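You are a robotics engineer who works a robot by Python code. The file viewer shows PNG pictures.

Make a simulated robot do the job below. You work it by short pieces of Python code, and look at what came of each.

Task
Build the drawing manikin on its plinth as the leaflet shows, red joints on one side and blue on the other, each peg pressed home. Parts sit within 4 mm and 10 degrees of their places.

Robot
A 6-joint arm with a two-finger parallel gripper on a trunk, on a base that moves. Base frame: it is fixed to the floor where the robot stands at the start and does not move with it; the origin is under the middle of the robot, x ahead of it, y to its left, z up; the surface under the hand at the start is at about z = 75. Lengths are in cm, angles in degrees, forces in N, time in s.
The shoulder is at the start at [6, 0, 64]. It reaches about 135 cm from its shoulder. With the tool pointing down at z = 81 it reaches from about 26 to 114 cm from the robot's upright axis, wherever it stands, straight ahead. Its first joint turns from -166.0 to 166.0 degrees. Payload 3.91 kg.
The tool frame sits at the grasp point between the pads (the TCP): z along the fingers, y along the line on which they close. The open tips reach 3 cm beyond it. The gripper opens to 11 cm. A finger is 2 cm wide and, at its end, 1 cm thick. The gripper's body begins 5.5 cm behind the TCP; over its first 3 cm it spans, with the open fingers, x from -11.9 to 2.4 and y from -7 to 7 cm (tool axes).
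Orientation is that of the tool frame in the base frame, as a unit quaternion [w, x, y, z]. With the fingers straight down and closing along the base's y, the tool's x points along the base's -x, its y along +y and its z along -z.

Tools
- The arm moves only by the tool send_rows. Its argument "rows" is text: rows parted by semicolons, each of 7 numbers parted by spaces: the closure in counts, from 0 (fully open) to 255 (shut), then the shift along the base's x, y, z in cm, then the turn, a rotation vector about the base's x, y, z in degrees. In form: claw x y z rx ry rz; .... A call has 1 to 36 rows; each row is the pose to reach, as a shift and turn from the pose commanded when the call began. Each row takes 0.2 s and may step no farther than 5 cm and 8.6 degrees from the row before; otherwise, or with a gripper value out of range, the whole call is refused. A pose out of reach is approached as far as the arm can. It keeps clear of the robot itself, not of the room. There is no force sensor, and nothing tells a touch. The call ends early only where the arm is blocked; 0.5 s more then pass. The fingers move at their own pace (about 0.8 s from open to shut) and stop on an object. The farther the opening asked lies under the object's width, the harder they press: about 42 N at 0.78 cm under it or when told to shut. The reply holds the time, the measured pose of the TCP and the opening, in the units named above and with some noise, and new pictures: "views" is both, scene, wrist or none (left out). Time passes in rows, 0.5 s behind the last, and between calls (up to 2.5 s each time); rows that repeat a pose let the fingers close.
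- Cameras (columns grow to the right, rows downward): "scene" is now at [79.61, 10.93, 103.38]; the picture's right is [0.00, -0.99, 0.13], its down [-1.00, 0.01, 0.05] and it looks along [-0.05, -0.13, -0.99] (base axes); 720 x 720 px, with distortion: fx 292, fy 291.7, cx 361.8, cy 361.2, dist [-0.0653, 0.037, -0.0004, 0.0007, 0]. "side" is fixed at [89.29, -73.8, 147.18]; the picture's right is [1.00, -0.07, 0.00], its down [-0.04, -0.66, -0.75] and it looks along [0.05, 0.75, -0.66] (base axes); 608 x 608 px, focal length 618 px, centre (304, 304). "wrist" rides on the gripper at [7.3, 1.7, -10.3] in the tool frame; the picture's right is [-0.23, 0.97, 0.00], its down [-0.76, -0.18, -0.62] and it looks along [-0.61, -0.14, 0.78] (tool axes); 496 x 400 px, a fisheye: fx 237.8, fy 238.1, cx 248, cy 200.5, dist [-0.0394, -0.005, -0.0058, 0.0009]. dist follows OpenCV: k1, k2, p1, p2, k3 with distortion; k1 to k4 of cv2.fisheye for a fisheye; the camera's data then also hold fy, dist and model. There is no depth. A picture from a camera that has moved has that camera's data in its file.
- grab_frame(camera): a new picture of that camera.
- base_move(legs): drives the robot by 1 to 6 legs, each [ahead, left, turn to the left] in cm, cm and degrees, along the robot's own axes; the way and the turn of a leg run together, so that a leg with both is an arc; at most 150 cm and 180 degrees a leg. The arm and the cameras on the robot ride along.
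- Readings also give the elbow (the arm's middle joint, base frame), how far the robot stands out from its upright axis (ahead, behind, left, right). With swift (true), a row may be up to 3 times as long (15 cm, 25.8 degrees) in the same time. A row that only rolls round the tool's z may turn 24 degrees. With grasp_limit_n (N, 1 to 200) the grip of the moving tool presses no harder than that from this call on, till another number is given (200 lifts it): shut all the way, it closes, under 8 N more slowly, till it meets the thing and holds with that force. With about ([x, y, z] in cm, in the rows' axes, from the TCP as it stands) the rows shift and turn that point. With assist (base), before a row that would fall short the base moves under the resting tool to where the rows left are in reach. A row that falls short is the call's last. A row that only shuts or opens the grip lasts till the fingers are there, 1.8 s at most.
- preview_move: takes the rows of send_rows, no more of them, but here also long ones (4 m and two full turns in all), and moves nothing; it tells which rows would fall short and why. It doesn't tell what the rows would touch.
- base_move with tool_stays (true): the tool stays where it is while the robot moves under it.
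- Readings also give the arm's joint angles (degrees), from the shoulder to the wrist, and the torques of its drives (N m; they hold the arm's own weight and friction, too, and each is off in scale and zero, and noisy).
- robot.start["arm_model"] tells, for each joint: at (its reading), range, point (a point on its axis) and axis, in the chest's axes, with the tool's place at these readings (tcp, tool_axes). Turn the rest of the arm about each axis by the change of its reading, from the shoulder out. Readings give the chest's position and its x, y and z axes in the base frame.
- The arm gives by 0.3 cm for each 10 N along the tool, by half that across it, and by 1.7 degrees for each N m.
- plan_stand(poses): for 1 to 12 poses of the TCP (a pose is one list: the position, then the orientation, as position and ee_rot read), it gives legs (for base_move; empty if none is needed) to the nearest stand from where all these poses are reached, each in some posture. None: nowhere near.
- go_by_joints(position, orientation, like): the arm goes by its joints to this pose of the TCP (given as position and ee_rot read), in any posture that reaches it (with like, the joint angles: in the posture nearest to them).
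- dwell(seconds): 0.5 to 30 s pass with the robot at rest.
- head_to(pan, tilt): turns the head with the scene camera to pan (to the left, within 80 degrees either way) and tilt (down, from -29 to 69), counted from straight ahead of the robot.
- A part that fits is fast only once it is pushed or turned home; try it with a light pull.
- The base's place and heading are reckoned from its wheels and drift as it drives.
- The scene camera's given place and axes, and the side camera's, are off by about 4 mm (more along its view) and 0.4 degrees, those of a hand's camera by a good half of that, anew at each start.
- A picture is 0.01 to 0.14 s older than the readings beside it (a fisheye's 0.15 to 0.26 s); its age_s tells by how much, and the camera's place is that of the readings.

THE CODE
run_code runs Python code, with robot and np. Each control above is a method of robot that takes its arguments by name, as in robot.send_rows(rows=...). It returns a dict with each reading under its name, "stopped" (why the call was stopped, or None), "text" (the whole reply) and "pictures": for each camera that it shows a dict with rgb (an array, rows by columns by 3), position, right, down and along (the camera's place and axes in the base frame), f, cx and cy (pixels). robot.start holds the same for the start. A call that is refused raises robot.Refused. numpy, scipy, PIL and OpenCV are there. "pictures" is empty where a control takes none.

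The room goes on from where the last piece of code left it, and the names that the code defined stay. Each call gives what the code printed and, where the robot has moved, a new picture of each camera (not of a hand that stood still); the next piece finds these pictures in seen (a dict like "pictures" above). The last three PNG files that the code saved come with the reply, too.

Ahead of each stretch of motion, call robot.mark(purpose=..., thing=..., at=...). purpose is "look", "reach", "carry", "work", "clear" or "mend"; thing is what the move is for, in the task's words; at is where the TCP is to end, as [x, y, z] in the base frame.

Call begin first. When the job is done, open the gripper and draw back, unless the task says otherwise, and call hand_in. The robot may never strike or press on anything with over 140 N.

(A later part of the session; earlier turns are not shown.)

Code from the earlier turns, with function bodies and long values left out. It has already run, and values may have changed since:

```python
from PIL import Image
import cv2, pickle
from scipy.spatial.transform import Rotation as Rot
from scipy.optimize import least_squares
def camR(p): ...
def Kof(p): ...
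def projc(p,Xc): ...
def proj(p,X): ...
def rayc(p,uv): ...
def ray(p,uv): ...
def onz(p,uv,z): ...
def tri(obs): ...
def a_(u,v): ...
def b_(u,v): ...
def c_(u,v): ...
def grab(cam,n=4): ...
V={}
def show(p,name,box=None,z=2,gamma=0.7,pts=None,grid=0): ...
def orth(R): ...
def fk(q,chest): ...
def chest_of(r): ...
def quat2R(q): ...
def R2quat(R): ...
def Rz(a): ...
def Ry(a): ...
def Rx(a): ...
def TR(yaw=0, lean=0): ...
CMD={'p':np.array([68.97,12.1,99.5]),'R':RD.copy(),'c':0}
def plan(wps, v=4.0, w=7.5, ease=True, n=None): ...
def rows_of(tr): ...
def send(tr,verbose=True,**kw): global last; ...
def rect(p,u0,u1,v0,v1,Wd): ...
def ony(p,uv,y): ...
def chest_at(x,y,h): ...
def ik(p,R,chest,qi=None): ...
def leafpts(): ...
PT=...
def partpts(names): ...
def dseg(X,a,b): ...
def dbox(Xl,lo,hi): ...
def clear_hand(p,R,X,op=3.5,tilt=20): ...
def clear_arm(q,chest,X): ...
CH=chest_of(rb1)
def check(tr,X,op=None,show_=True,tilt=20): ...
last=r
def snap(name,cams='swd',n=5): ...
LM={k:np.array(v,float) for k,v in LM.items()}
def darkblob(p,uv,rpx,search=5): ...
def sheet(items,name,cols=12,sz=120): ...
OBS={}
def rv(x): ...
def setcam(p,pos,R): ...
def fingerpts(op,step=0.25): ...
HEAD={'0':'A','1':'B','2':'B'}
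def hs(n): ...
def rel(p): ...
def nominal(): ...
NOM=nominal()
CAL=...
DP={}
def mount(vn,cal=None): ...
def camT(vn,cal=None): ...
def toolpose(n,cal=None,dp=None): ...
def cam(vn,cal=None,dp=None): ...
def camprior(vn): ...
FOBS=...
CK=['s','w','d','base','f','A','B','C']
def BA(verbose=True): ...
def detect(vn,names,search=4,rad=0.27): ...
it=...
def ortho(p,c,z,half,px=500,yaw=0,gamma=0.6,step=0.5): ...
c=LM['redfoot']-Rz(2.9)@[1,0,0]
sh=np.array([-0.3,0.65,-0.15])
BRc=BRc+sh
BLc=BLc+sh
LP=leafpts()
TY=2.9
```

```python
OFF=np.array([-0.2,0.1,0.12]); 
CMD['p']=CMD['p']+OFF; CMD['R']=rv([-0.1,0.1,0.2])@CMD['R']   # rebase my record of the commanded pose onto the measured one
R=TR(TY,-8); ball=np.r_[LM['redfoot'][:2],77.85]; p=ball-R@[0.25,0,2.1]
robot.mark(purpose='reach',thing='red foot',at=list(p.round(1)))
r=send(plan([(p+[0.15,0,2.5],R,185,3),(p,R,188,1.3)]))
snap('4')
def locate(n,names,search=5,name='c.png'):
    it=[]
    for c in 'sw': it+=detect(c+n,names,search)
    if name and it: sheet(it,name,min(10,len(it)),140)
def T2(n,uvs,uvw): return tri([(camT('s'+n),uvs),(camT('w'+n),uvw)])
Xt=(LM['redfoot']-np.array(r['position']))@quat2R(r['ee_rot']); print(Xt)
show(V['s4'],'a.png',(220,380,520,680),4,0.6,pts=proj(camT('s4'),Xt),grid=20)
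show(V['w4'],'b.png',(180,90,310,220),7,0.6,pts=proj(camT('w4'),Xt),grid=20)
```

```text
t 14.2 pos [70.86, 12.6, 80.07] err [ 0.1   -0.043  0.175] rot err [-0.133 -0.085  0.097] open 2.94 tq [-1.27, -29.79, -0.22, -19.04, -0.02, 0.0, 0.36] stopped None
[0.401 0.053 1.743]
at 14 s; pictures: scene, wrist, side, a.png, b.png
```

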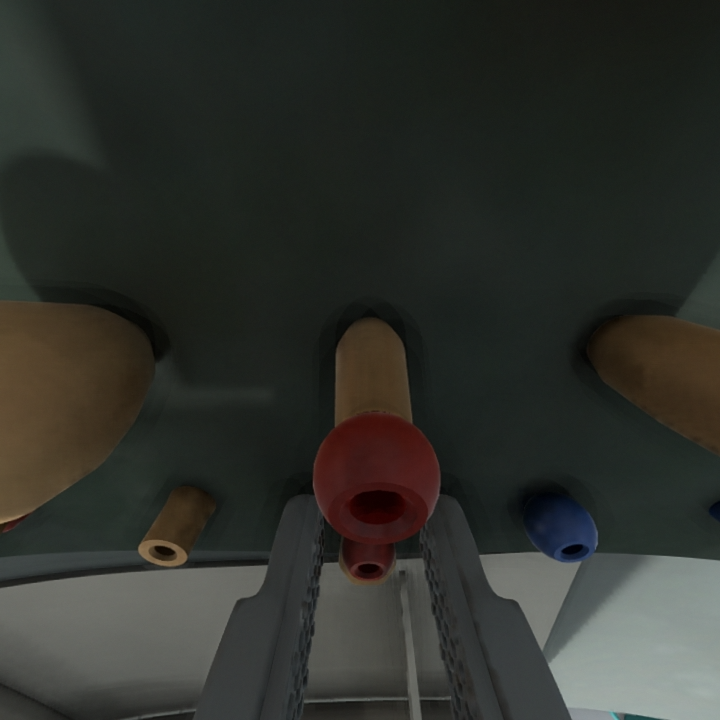

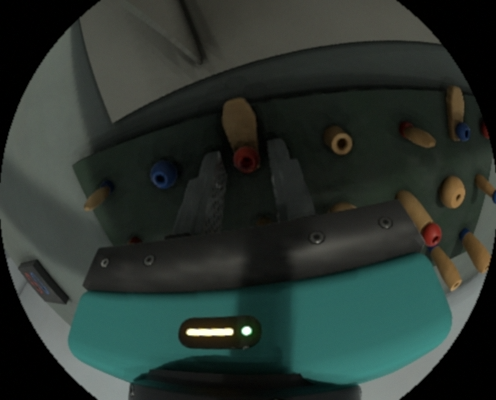

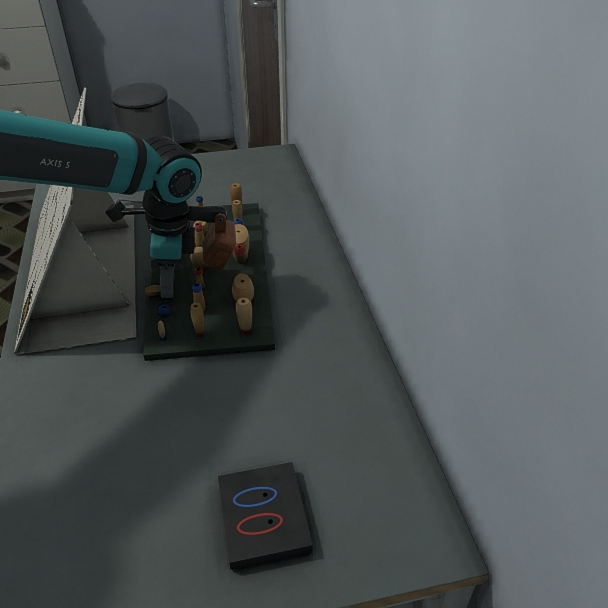

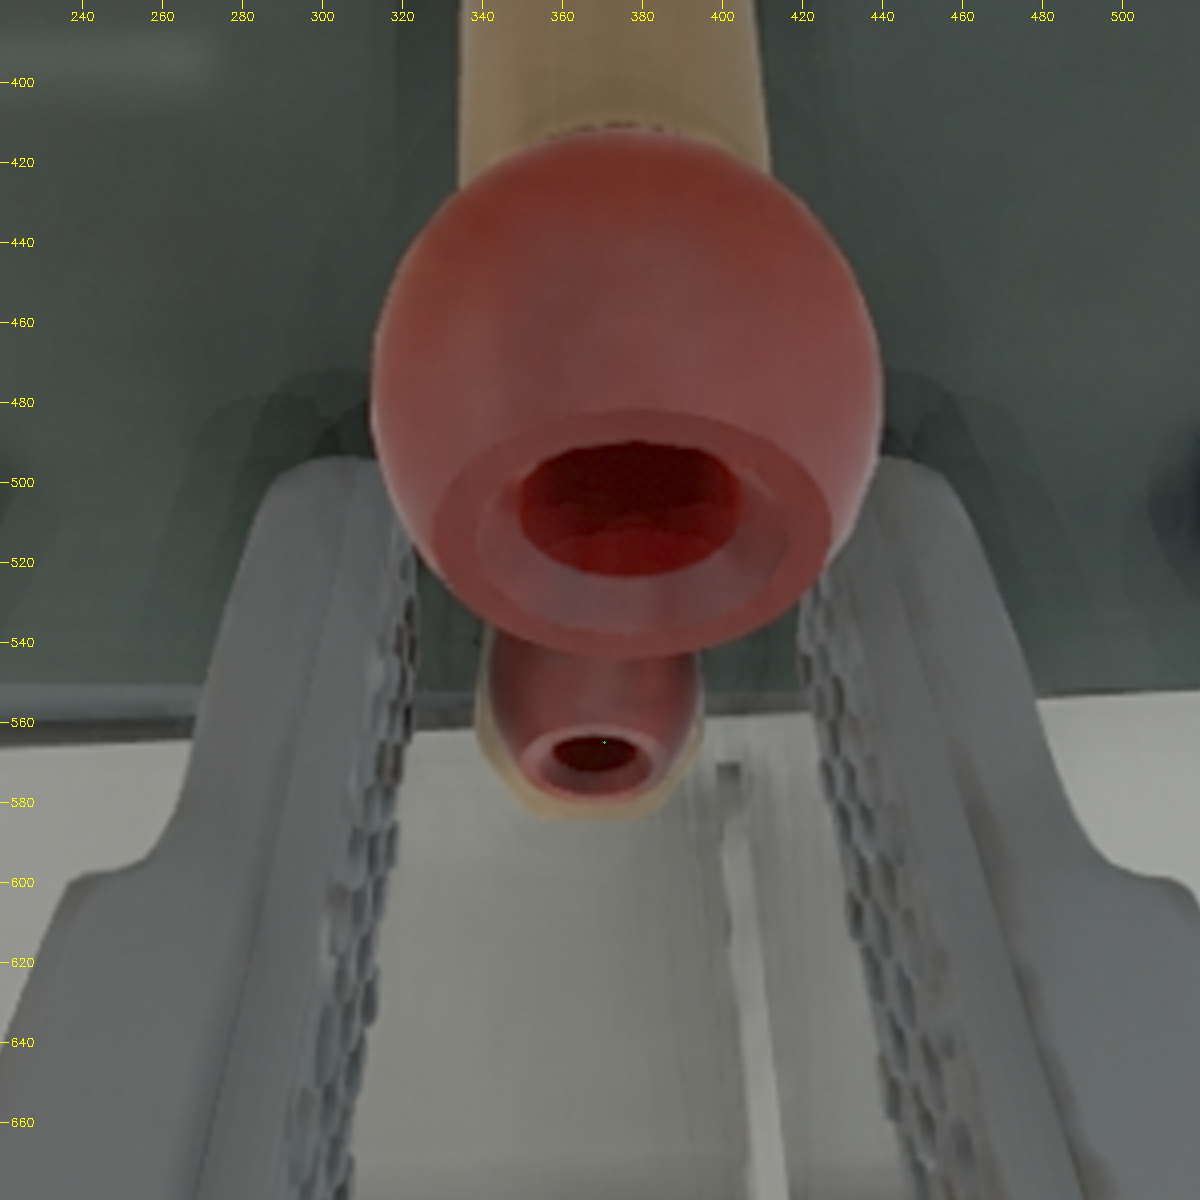

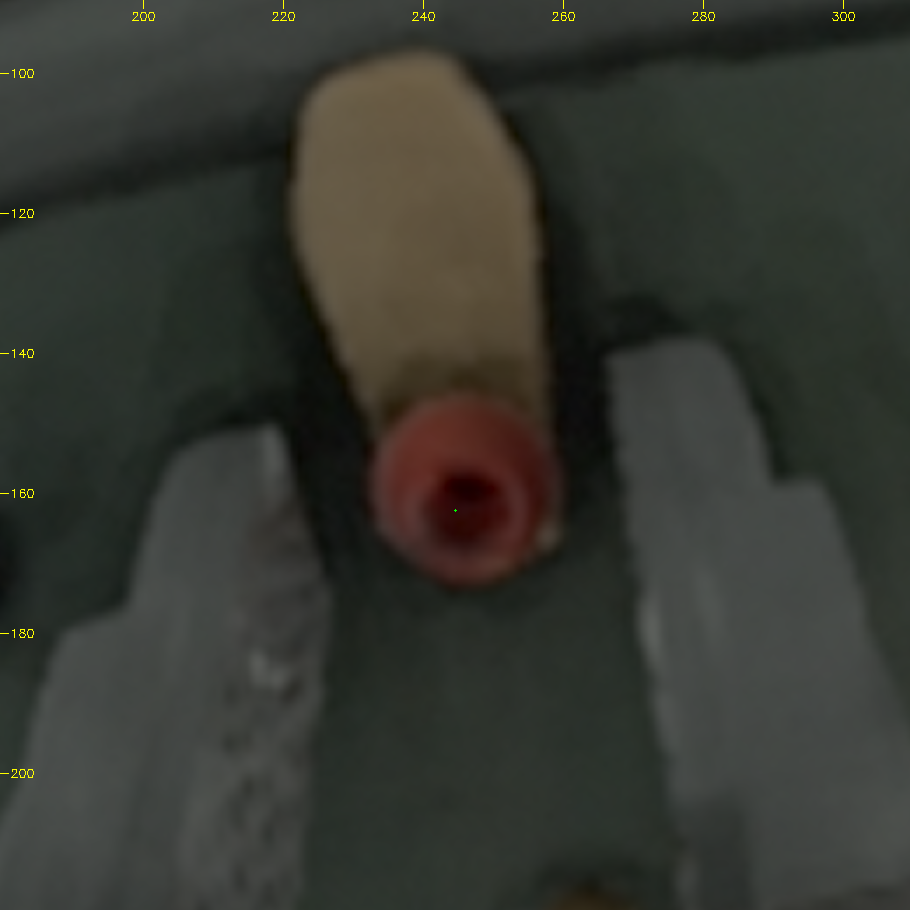

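```python
print(T2('4',(368,567.8),(246,162.5)))
OBS['s4','redfoot']=(368,567.8); OBS['w4','redfoot']=(246,162.5); OBS['s4','redfore']=(377,506.5)
it=detect('s4',['neck','blueknee'],8)+detect('w4',['neck','blueknee','bluefoot','waist','redupper'],4)
sheet(it,'a.png',7,200)
BA(); print(T2('4',(368,567.8),(246,162.5)))
t,R=toolpose('4'); print(t,CMD['p'],np.degrees(Rot.from_matrix(R@CMD['R'].T).as_rotvec()))
print(LM['redfoot'],LM['hr'],LM['hb'])
```

```text
(array([0.415, 0.135, 1.676]), [0.2, 0.1])
[] 0.5903787694156126
s [-0.251  0.224 -0.141  0.174 -0.203  0.04 ]
w [ 0.14   0.302 -0.027  0.066  0.238 -0.237]
d [-0.309 -0.308  0.912 -0.078 -0.127  0.163]
base [-0.436  0.699 -0.086]
f [0.975 0.073 2.953]
A [-0.025  0.063  0.024 -0.005 -0.145 -0.045]
B [-0.048 -0.004 -0.006 -0.066  0.013  0.021]
C [ 0.058 -0.044 -0.021  0.099  0.094  0.03 ]
0 [-0.027 -0.076  0.058 -0.091 -0.103  0.135] prior [ 0.028 -0.02   0.046 -0.052  0.026 -0.032]
1 [-0.026  0.07  -0.056 -0.096 -0.015  0.013] prior [-0.124 -0.008 -0.061  0.032 -0.133  0.069]
2 [ 0.012 -0.03   0.036  0.084  0.13   0.025] prior [ 0.104 -0.011 -0.001 -0.023  0.241  0.001]
3 [ 0.02   0.07  -0.005  0.046  0.189 -0.025] prior [ 0.011  0.04   0.004  0.02  -0.133 -0.032]
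4 [-0.035 -0.049 -0.024  0.142 -0.108 -0.034] prior [-0.137 -0.015  0.027  0.051  0.051 -0.079]
(array([0.404, 0.128, 1.695]), [0.1, 0.0])
[70.825 12.551 80.046] [70.76  12.643 79.895] [ 0.009 -0.194  0.063]
[70.181 12.645 78.421] [ 87.318 -33.253  77.018] [ 86.76  -29.514  77.011]
at 14 s; pictures: a.png
```

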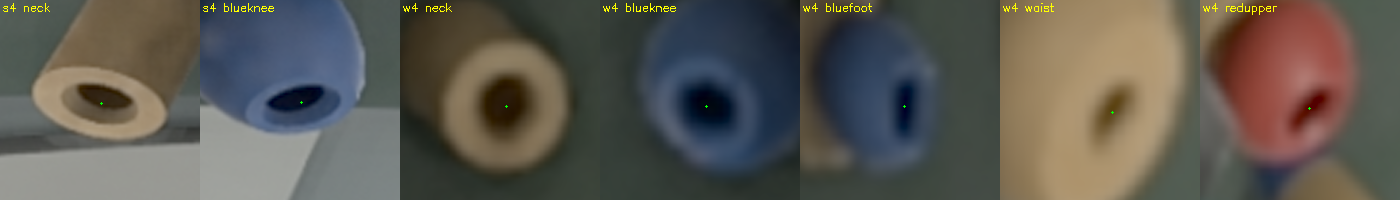

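```python
R=CMD['R']; p=CMD['p']+R@[0.1,0.12,0]+[0,0,-0.15]
robot.mark(purpose='reach',thing='red foot',at=list(p.round(1)))
r=send([(p,R,200),(p,R,215),(p,R,255),(p,R,255),(p,R,255)])
snap('5')
robot.mark(purpose='carry',thing='red foot',at=[87.9,-33.2,82.5])
r=send([(p+[0,0,z],R,255) for z in(0.3,0.8,1.6,3,5,7)])
snap('6')
Image.fromarray(np.hstack([show(V['s5'],None,(310,470,430,600),5,0.6,grid=20),show(V['s6'],None,(310,470,430,600),5,0.6,grid=20)])).save('a.png')
Image.fromarray(np.hstack([show(V['w5'],None,(205,85,295,195),7,0.6,grid=20),show(V['w6'],None,(205,85,295,195),7,0.6,grid=20)])).save('b.png')
show(V['d6'],'c.png',(135,235,195,305),14,0.55,grid=10)
```

```text
t 15.2 pos [70.68, 12.72, 79.91] err [ 0.025 -0.038  0.151] rot err [-0.136  0.029  0.097] open 1.53 tq [-2.5, -28.78, -0.23, -18.69, 0.33, 0.22, 0.37] stopped None
t 17.0 pos [70.87, 12.65, 86.8] err [ 0.215 -0.108  0.041] rot err [-0.022  0.032  0.089] open 1.53 tq [-0.98, -28.46, -0.04, -20.32, 0.07, 0.12, 0.32] stopped None
at 17 s; pictures: scene, wrist, side, a.png, b.png, c.png
```

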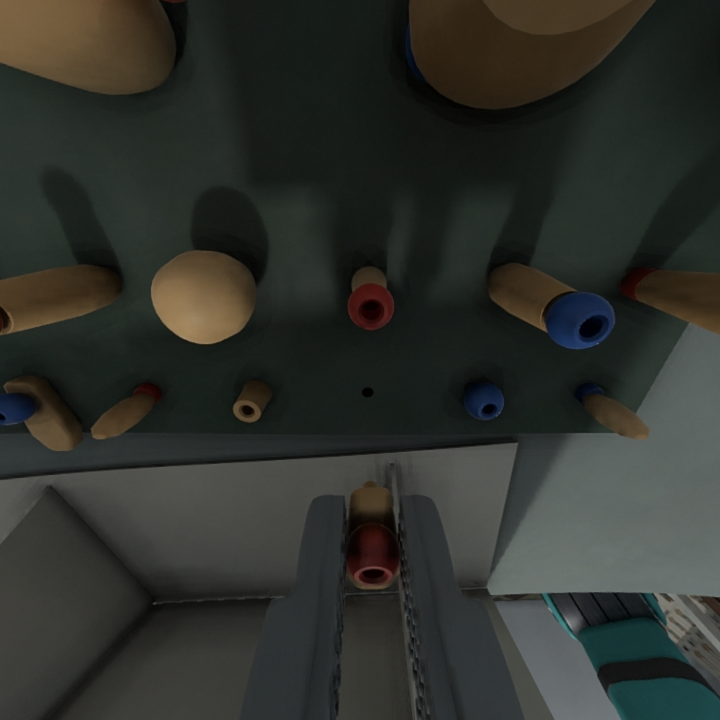

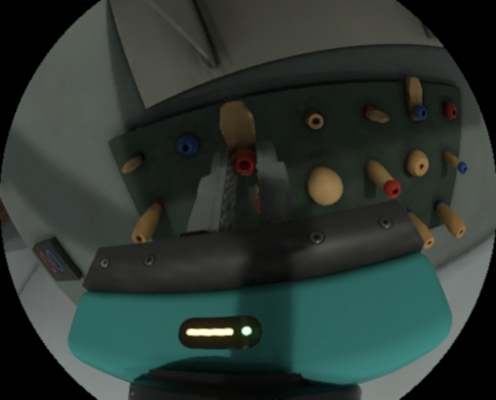

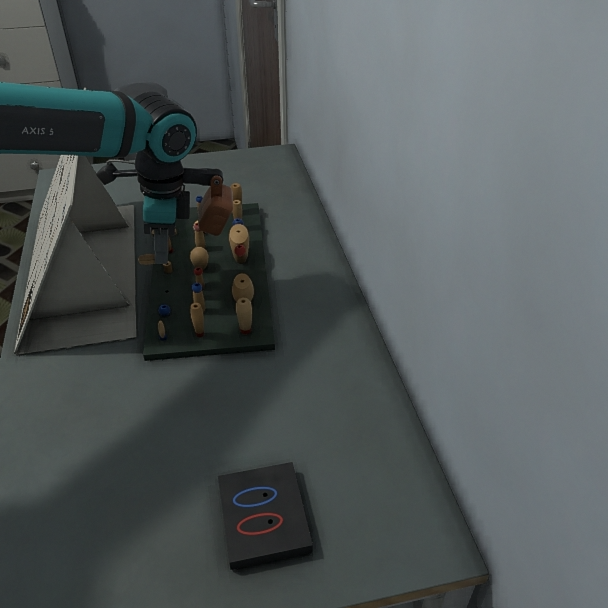

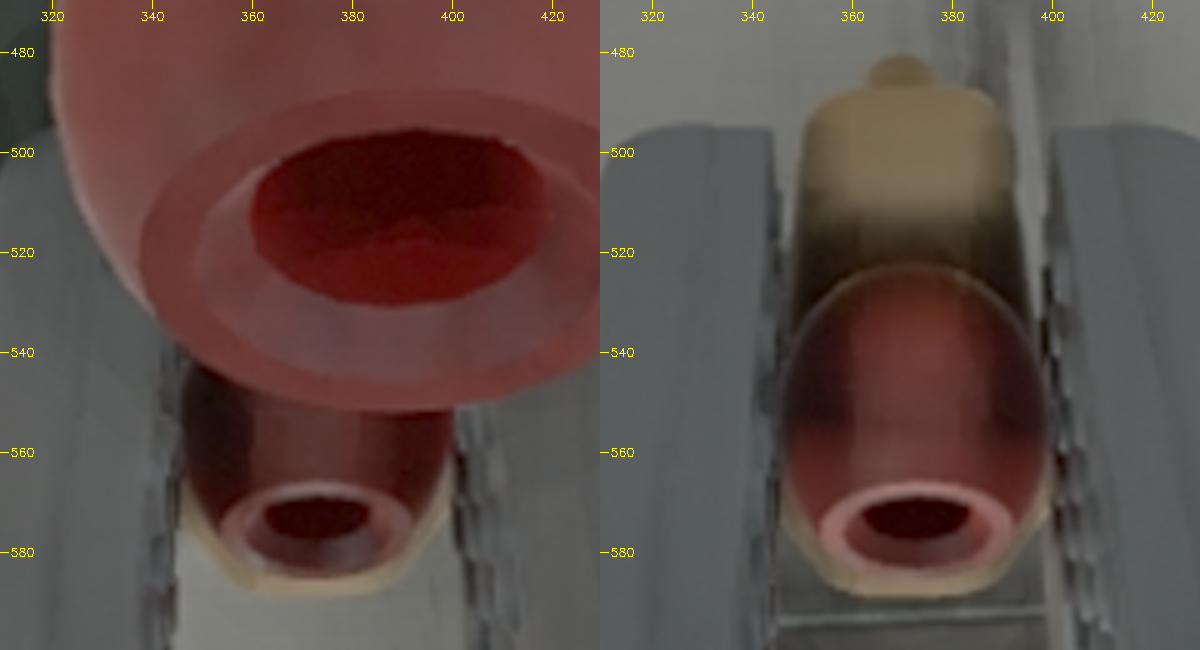

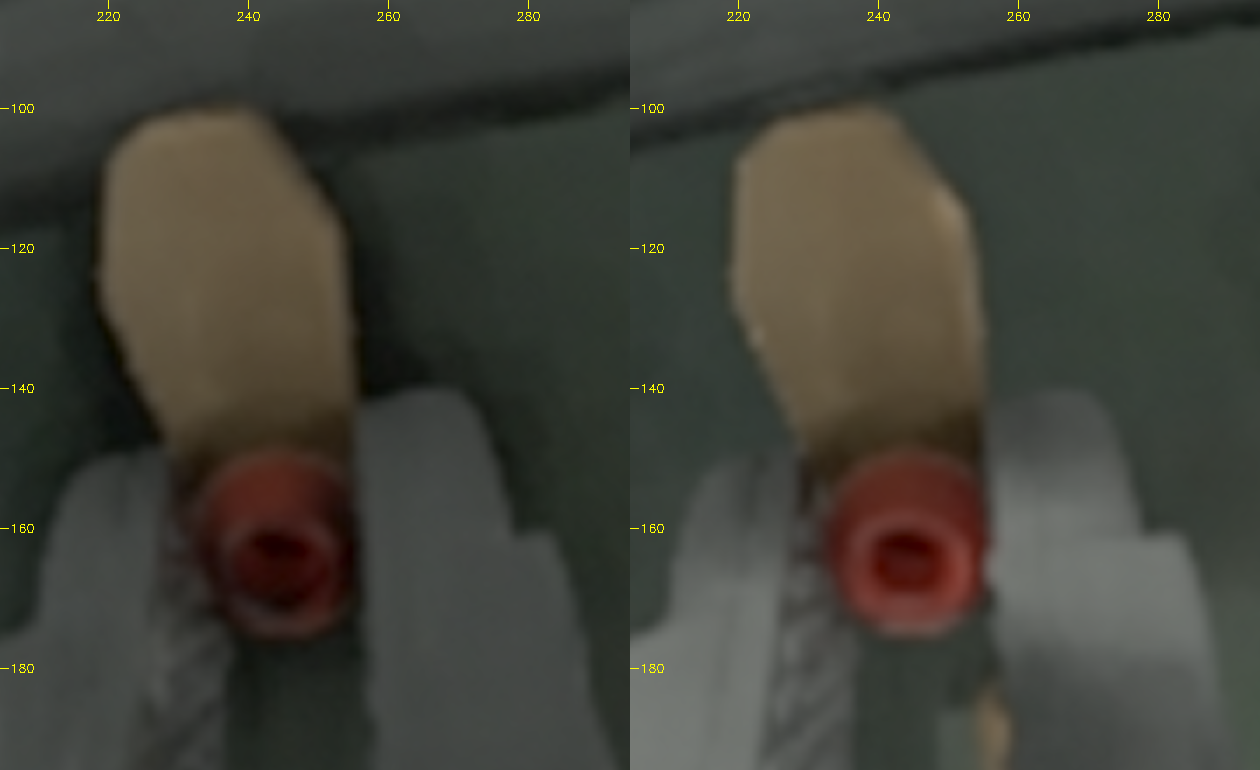

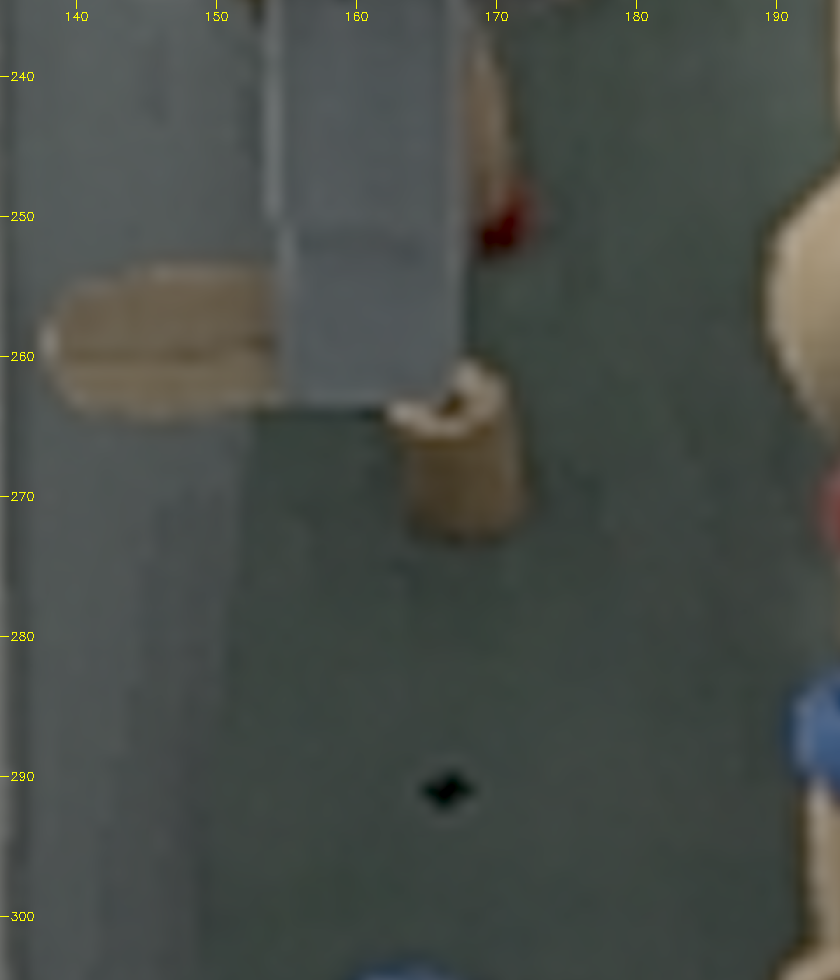

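```python
hT,e=T2('6',(372.8,573.2),(244.6,165)); print(hT,e)
PY=8.3; R=TR(PY,-8)
goal=LM['hr']+[0,0,2.2+2.0]; p=goal-R@hT; print(p)
tr=plan([((73,3,88),TR(4,-8)),((84,-26,87),R),(p,R,None,2.5)])
check(tr,LP); check(tr,partpts([k for k in PT if k!='redfoot']))
r=send(tr); snap('7')
show(V['s7'],'a.png',(190,340,510,620),4.4,0.6,grid=20,pts=proj(cam('s7'),[LM['hr'],LM['hb']]))
show(V['w7'],'b.png',(170,50,370,220),6,0.6,grid=20,pts=proj(cam('w7'),[LM['hr'],LM['hb']]))
```

```text
[0.355 0.018 1.517] [0.5, 0.2]
[ 87.878 -33.19   82.671]
rows 15 {'fore': 6.7, 'wrist': 9.0, 'body': 9.1, 'neck': 8.4, 'wcam': 2.2, 'scam': 16.7, 'brk': 11.8, 'fing': 7.6} q end [  5.  10.   0. 105.  -2.  73. -12.] j6 max 77.0 j7 -12.0 33.0
rows 15 {'fore': 23.9, 'wrist': 20.7, 'body': 9.7, 'neck': 13.5, 'wcam': 15.1, 'scam': 6.5, 'brk': 14.5, 'fing': 2.4} q end [  5.  10.   0. 105.  -2.  73. -12.] j6 max 77.0 j7 -12.0 33.0
t 21.2 pos [88.04, -33.29, 82.73] err [ 0.162 -0.1    0.059] rot err [ 0.163 -0.284  0.313] open 1.53 tq [-1.22, -32.59, -0.21, -19.38, -0.02, -0.01, 0.36] stopped None
at 21 s; pictures: scene, wrist, side, a.png, b.png
```

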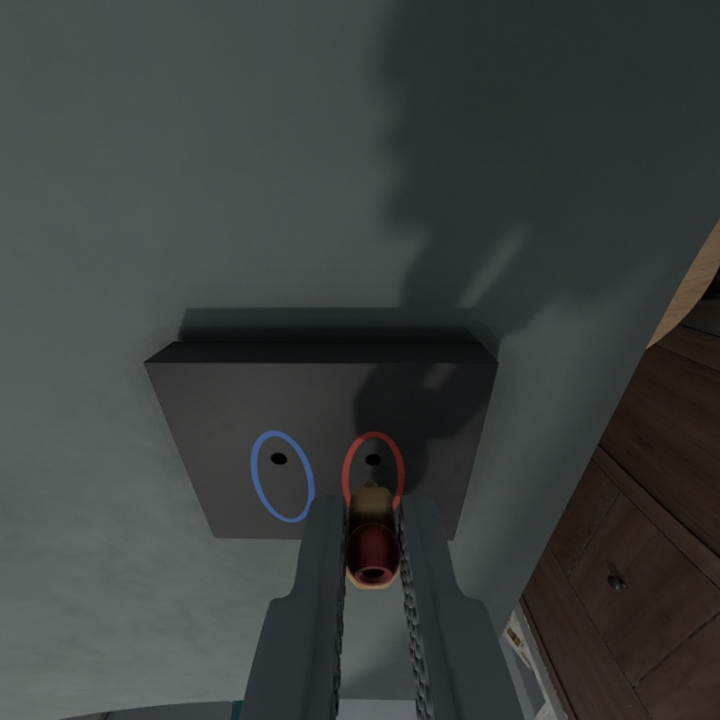

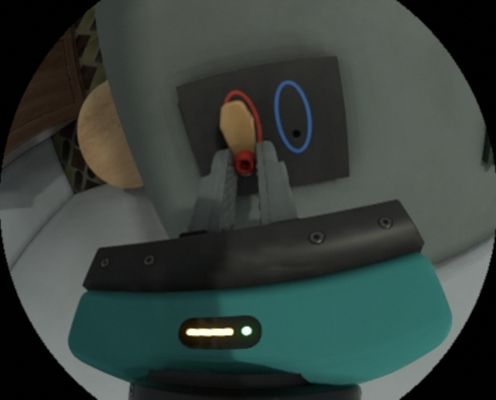

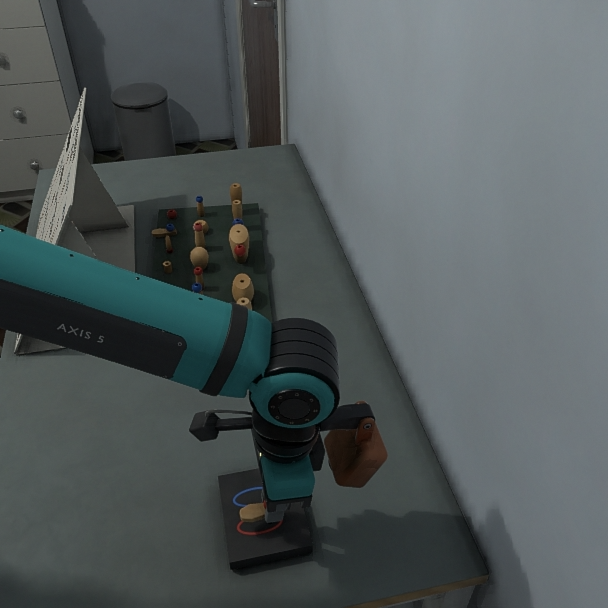

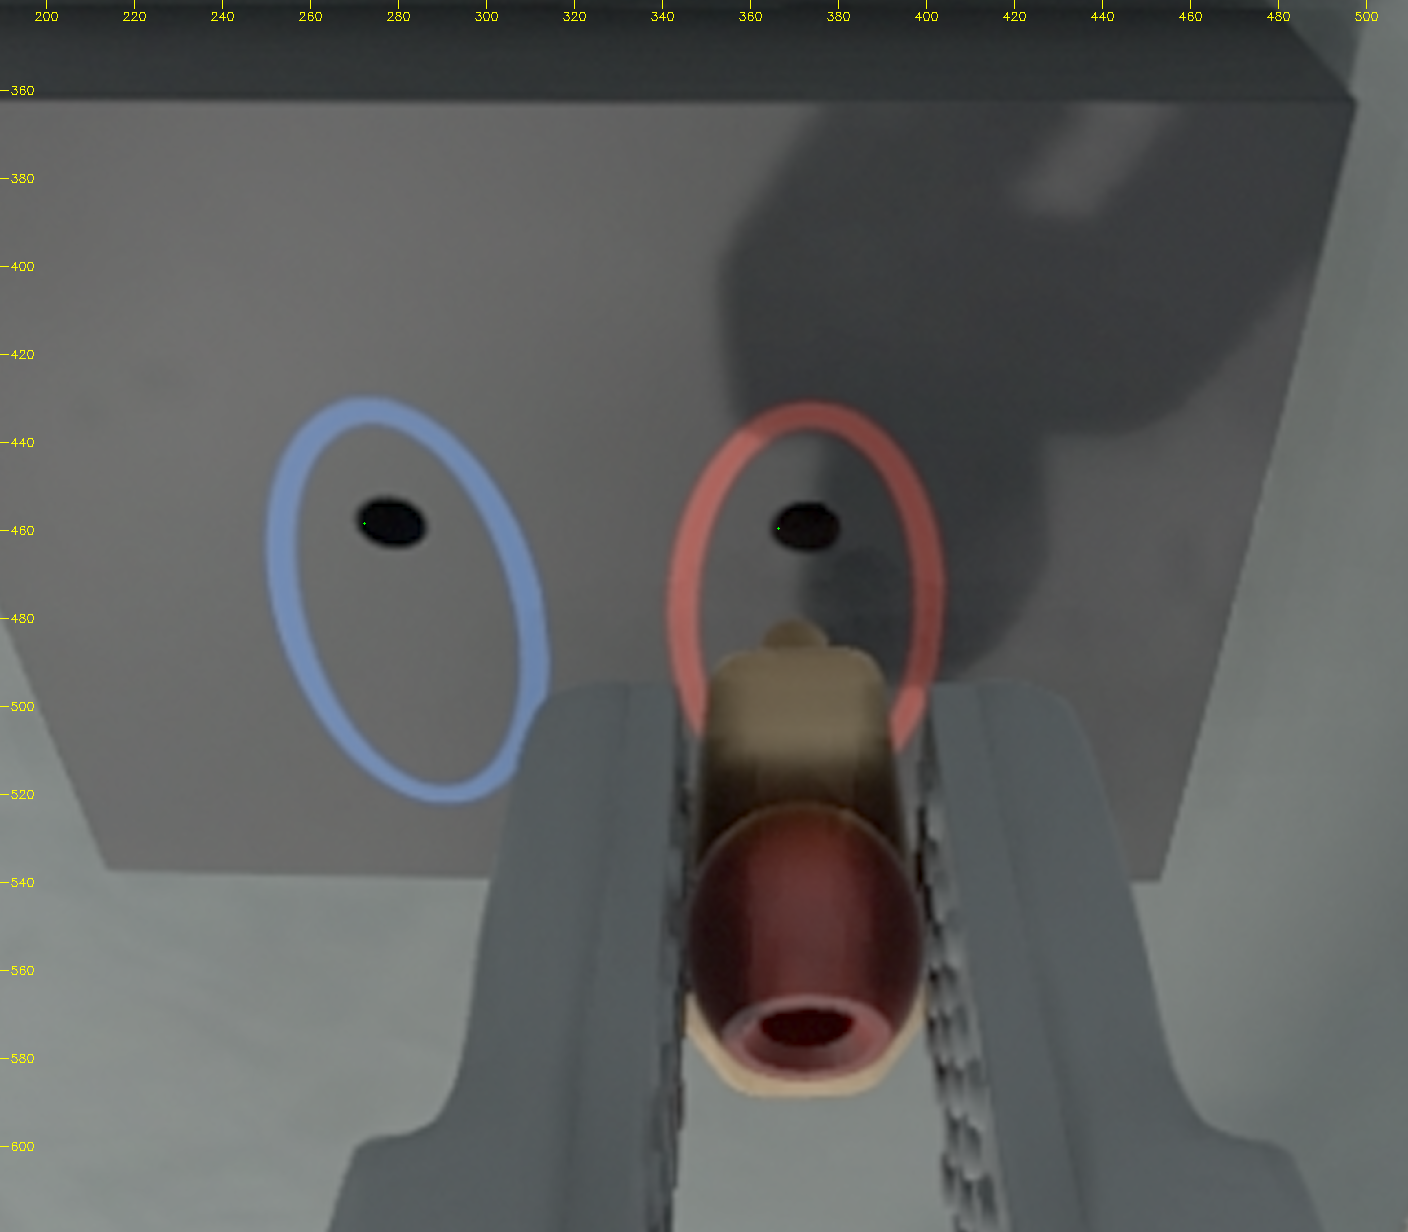

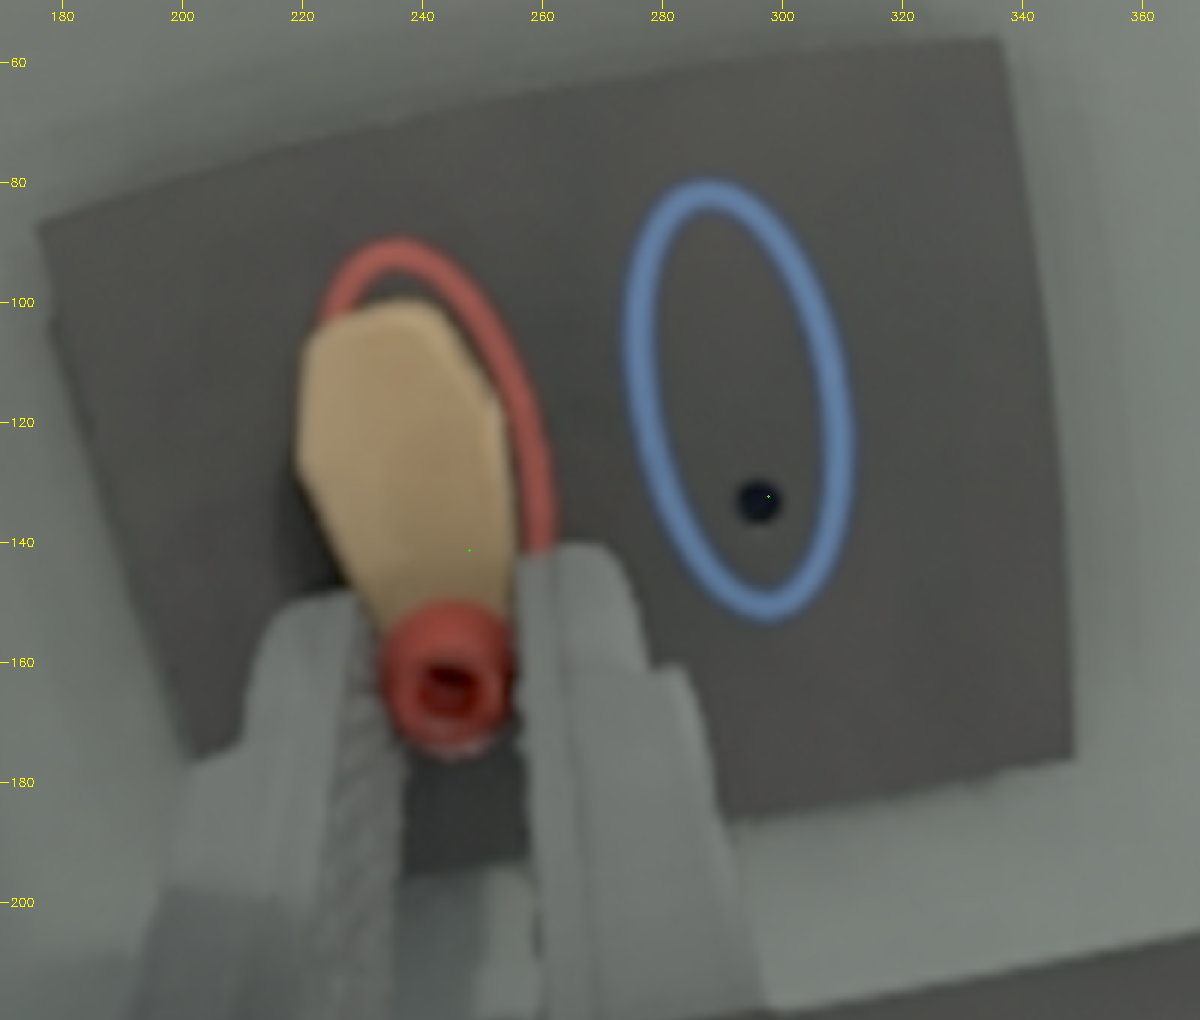

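```python
LM.update(pA=np.array([90.6,-25,77.]),pB=np.array([92.3,-36.8,77.]),pC=np.array([82.5,-38.2,77.]),pD=np.array([80.7,-26.4,77.]),trf=np.r_[LM['redfoot'][:2],76.2])
OBS.update({('s7','pA'):(144.5,362.3),('s7','pB'):(498,362.5),('s7','pD'):(213.6,537.2),('s7','pC'):(453.2,539.8),('w7','pC'):(175.5,86.9),('w7','pD'):(336.6,55.5),('w7','pA'):(349,176),
 ('d0','pD'):(217.6,475.9),('d0','pA'):(292,461.6),('d0','pB'):(312,545),('d0','pC'):(229.2,562.3),('d0','trf'):(166.6,291.0)})
it=detect('s7',['hr','hb'],9,0.31)+detect('w7',['hb'],5,0.31)+detect('s6',['trf','neck','blueknee','redfore','blueupper'],7)+detect('w6',['neck','blueknee','bluefoot','waist','redupper','redknee','redshin'],4)
sheet(it,'a.png',8,170)
BA()
for n in '3467':
    t,R=toolpose(n); c=V['s'+n]['cmd']; print(n,'vis-cmd',t-c['p'],np.degrees(Rot.from_matrix(R@c['R'].T).as_rotvec()))
for k in('hr','hb','pA','pB','pC','pD','trf','redfoot'): print(k,LM[k])
t,R=toolpose('7'); hT,e=T2('7',(372.8,573.2),(244.6,165)); h=t+R@hT; print('ankle',h,e,h-LM['hr'])
c=cam('s7')
# the ray past the peg tip's rim, at several heights
for L in(2.8,2.9,3.0,3.1,3.2): print(L,onz(c,(370,480.6),h[2]-L)[0]-h)
print('toe',onz(cam('w7'),[(219,126),(253.5,117),(221.5,106),(243,101)],h[2]-1.35)-h)
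```

```text
[('s3', 'blueupper', array([ 1.5, -0.1])), ('s3', 'standR', array([1.1, 0.2])), ('w3', 'neck', array([1. , 0.4])), ('w7', 'pA', array([-1.1, -0.2]))] 0.7854482061085826
s [-0.233  0.21  -0.17   0.201 -0.236  0.05 ]
w [ 0.117  0.298 -0.061  0.017  0.252 -0.23 ]
d [-0.151 -0.237  0.751 -0.059 -0.174  0.179]
base [-0.418  0.719 -0.102]
f [0.98  0.078 2.953]
A [-0.022  0.063  0.028  0.004 -0.108 -0.051]
B [-0.037 -0.008 -0.016 -0.074  0.036  0.013]
C [ 0.046 -0.041 -0.017  0.1    0.034  0.044]
0 [-0.015 -0.082  0.061 -0.107 -0.047  0.166] prior [ 0.028 -0.02   0.046 -0.052  0.026 -0.032]
1 [-0.037  0.076 -0.059 -0.085 -0.013 -0.002] prior [-0.124 -0.008 -0.061  0.032 -0.133  0.069]
2 [ 0.019 -0.046  0.048  0.055  0.129  0.023] prior [ 0.104 -0.011 -0.001 -0.023  0.241  0.001]
3 [ 0.032  0.048 -0.017  0.036  0.134  0.003] prior [ 0.011  0.04   0.004  0.02  -0.133 -0.032]
4 [-0.009 -0.053 -0.056  0.134 -0.113 -0.022] prior [-0.137 -0.015  0.027  0.051  0.051 -0.079]
6 [-0.035 -0.014 -0.006 -0.059  0.035 -0.038] prior [-0.012 -0.048 -0.081 -0.145  0.027  0.063]
7 [-0.013  0.093 -0.042  0.059 -0.085  0.027] prior [ 0.007  0.122 -0.077  0.08  -0.053  0.034]
3 vis-cmd [-0.218  0.108  0.193] [-0.163  0.228  0.311]
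4 vis-cmd [ 0.091 -0.096  0.119] [ 0.    -0.199  0.076]
6 vis-cmd [ 0.18  -0.122  0.036] [-0.081  0.067  0.051]
7 vis-cmd [ 0.15  -0.008  0.016] [ 0.222 -0.369  0.34 ]
hr [ 87.404 -33.38   77.002]
hb [ 86.829 -29.615  76.984]
pA [ 90.511 -24.999  76.964]
pB [ 92.296 -36.769  76.97 ]
pC [ 82.538 -38.178  76.956]
pD [ 80.737 -26.402  76.934]
trf [70.195 12.649 76.355]
redfoot [70.207 12.639 78.389]
ankle [ 87.476 -33.264  81.232] [0.0, 0.0] [0.072 0.116 4.23 ]
2.8 [ 0.357  0.087 -2.8  ]
2.9 [ 0.241  0.067 -2.9  ]
3.0 [ 0.125  0.046 -3.   ]
3.1 [ 0.009  0.026 -3.1  ]
3.2 [-0.107  0.005 -3.2  ]
toe [[-2.153 -1.457 -1.35 ]
 [-2.559  0.674 -1.35 ]
 [-3.395 -1.177 -1.35 ]
 [-3.593  0.122 -1.35 ]]
at 21 s; pictures: a.png
```

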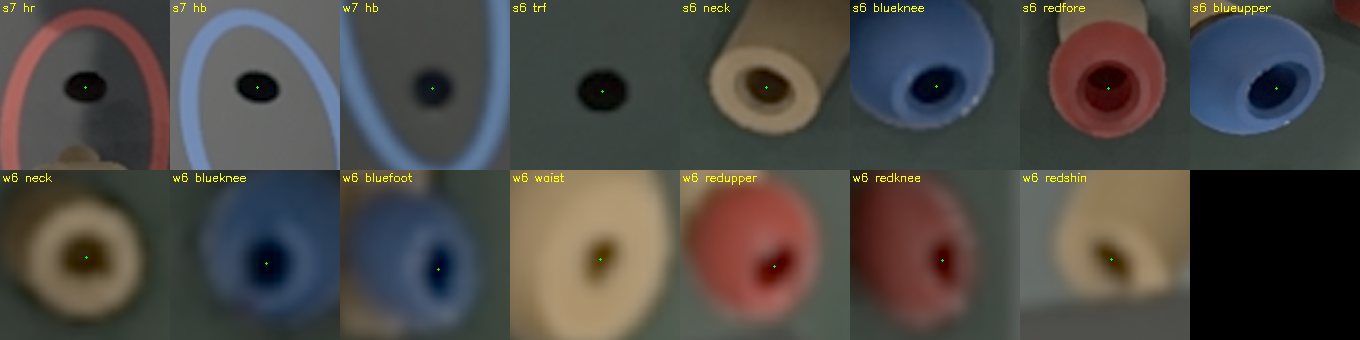

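```python
R=CMD['R']; p0=CMD['p'].copy(); d=np.array([-0.07,-0.14,0])
robot.mark(purpose='carry',thing='red foot',at=list((p0+d+[0,0,-2.14]).round(1)))
r=send([(p0+d+[0,0,z],R,255) for z in(-0.5,-0.95,-1.15)]); snap('8')
def pnp(n,obs,prior=None,sig=(.12,.15),verbose=True):
    # obs: {(cam letter, landmark): uv}; fits the tool pose of view n on the fixed map
    pr=np.mean([np.zeros(6),camprior('w'+n)],0)
    def f(d):
        return np.concatenate([(proj(cam(c+n,None,{n:d}),LM[k])[0]-uv)/0.4 for (c,k),uv in obs.items()]+[(d-pr)/np.repeat(sig,3)])
    s=least_squares(f,pr,loss='soft_l1',f_scale=2); DP[n]=s.x
    t,R=toolpose(n); c=V['s'+n]['cmd']
    if verbose: print('pnp',n,'vis-cmd',t-c['p'],np.degrees(Rot.from_matrix(R@c['R'].T).as_rotvec()),'res',(s.fun[:-6]*0.4).round(1))
    return t,R
def blob(vn,k,search=6,rad=0.3):
    p=cam(vn); X=LM[k]; Xc=(X-p['position'])@camR(p); return darkblob(p,proj(p,X)[0],rad*p['f']/(Xc[2] if vn[0]!='w' else np.linalg.norm(Xc)),search)
t,R_=pnp('8',{('s','hb'):blob('s8','hb'),('w','hb'):blob('w8','hb')})
print(t+R_@hT-LM['hr'])
show(V['s8'],'a.png',(330,440,420,600),8,0.5,grid=10,pts=proj(cam('s8'),[LM['hr']]))
```

```text
t 22.1 pos [87.9, -33.3, 81.61] err [0.092 0.03  0.089] rot err [ 0.179 -0.397  0.427] open 1.53 tq [-1.31, -32.39, -0.1, -19.59, 0.0, 0.01, 0.39] stopped None
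pnp 8 vis-cmd [0.154 0.033 0.126] [ 0.164 -0.4    0.346] res [0.  0.  0.1 0.1]
[0.007 0.015 3.189]
at 22 s; pictures: scene, wrist, side, a.png
```

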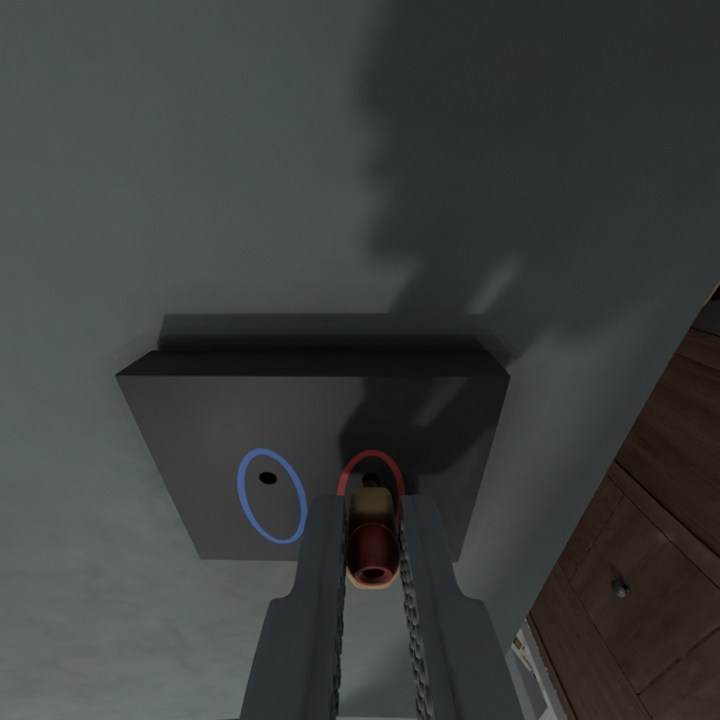

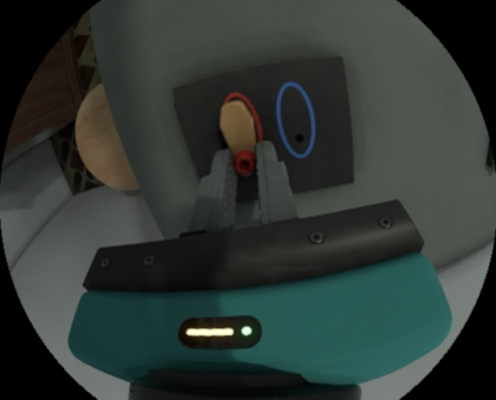

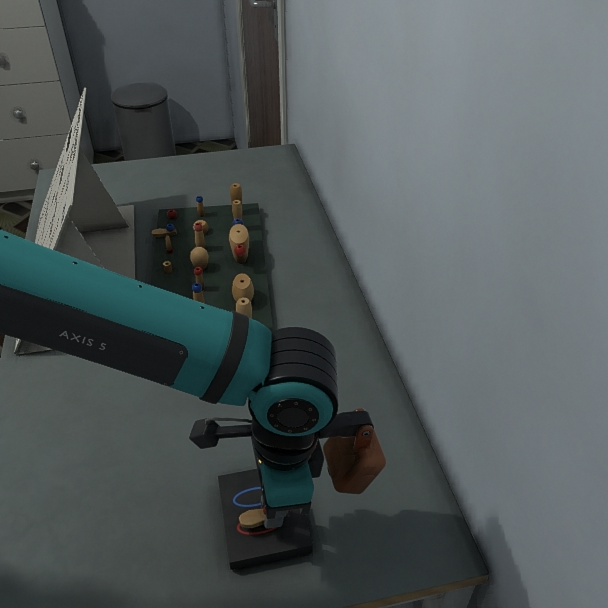

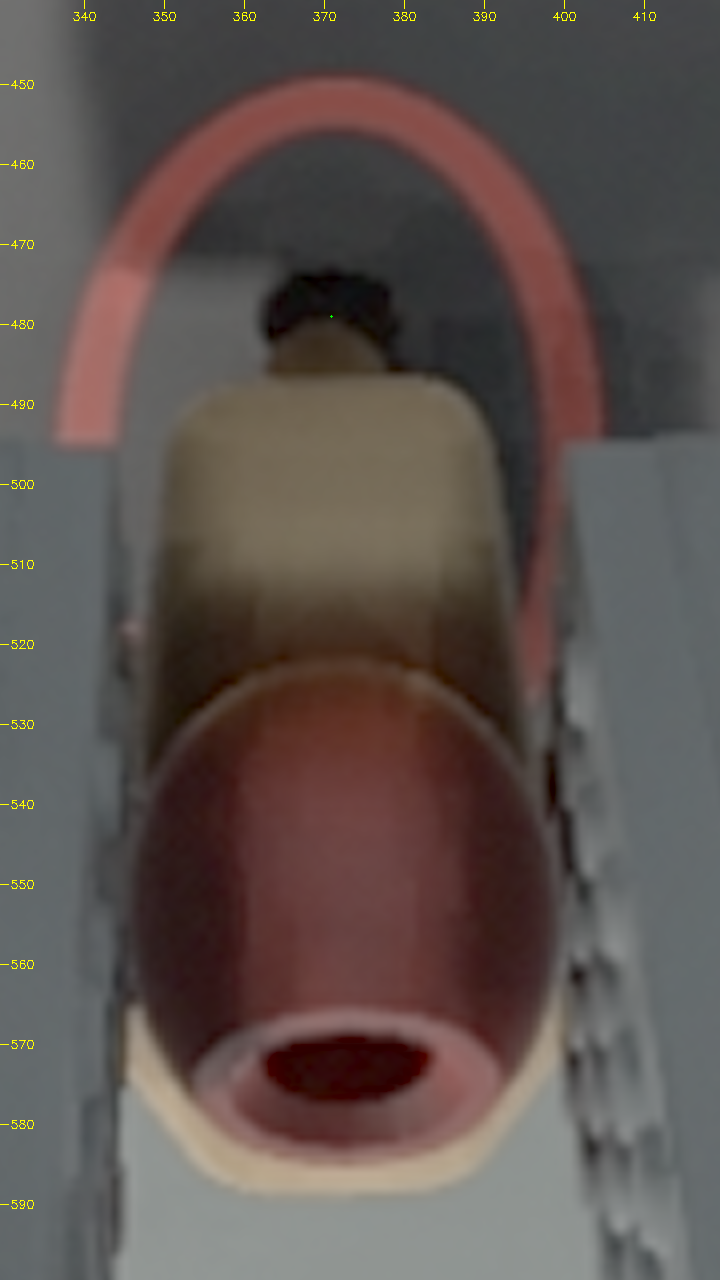

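```python
R=CMD['R']; p0=CMD['p'].copy()+[0,-0.03,0]
robot.mark(purpose='work',thing='red foot',at=list((p0+[0,0,-1.1]).round(1)))
r=send([(p0+[0,0,z],R,255) for z in(-0.3,-0.6,-0.9,-1.2,-1.5)]); snap('9')
t,R_=pnp('9',{('s','hb'):blob('s9','hb',10),('w','hb'):blob('w9','hb')})
print(t+R_@hT-LM['hr'])
show(V['s9'],'a.png',(330,440,420,600),8,0.5,grid=10,pts=proj(cam('s9'),[LM['hr']]))
```

```text
t 23.3 pos [87.9, -33.41, 80.59] err [ 0.092 -0.05   0.569] rot err [-0.049 -0.413  0.443] open 1.53 tq [-1.79, -26.76, -0.21, -14.12, 0.54, 0.59, 0.33] stopped None
pnp 9 vis-cmd [0.121 0.064 0.495] [-0.099 -0.426  0.446] res [ 0.1 -0.   0.2  0. ]
[-0.026  0.008  2.058]
at 23 s; pictures: scene, wrist, side, a.png
```

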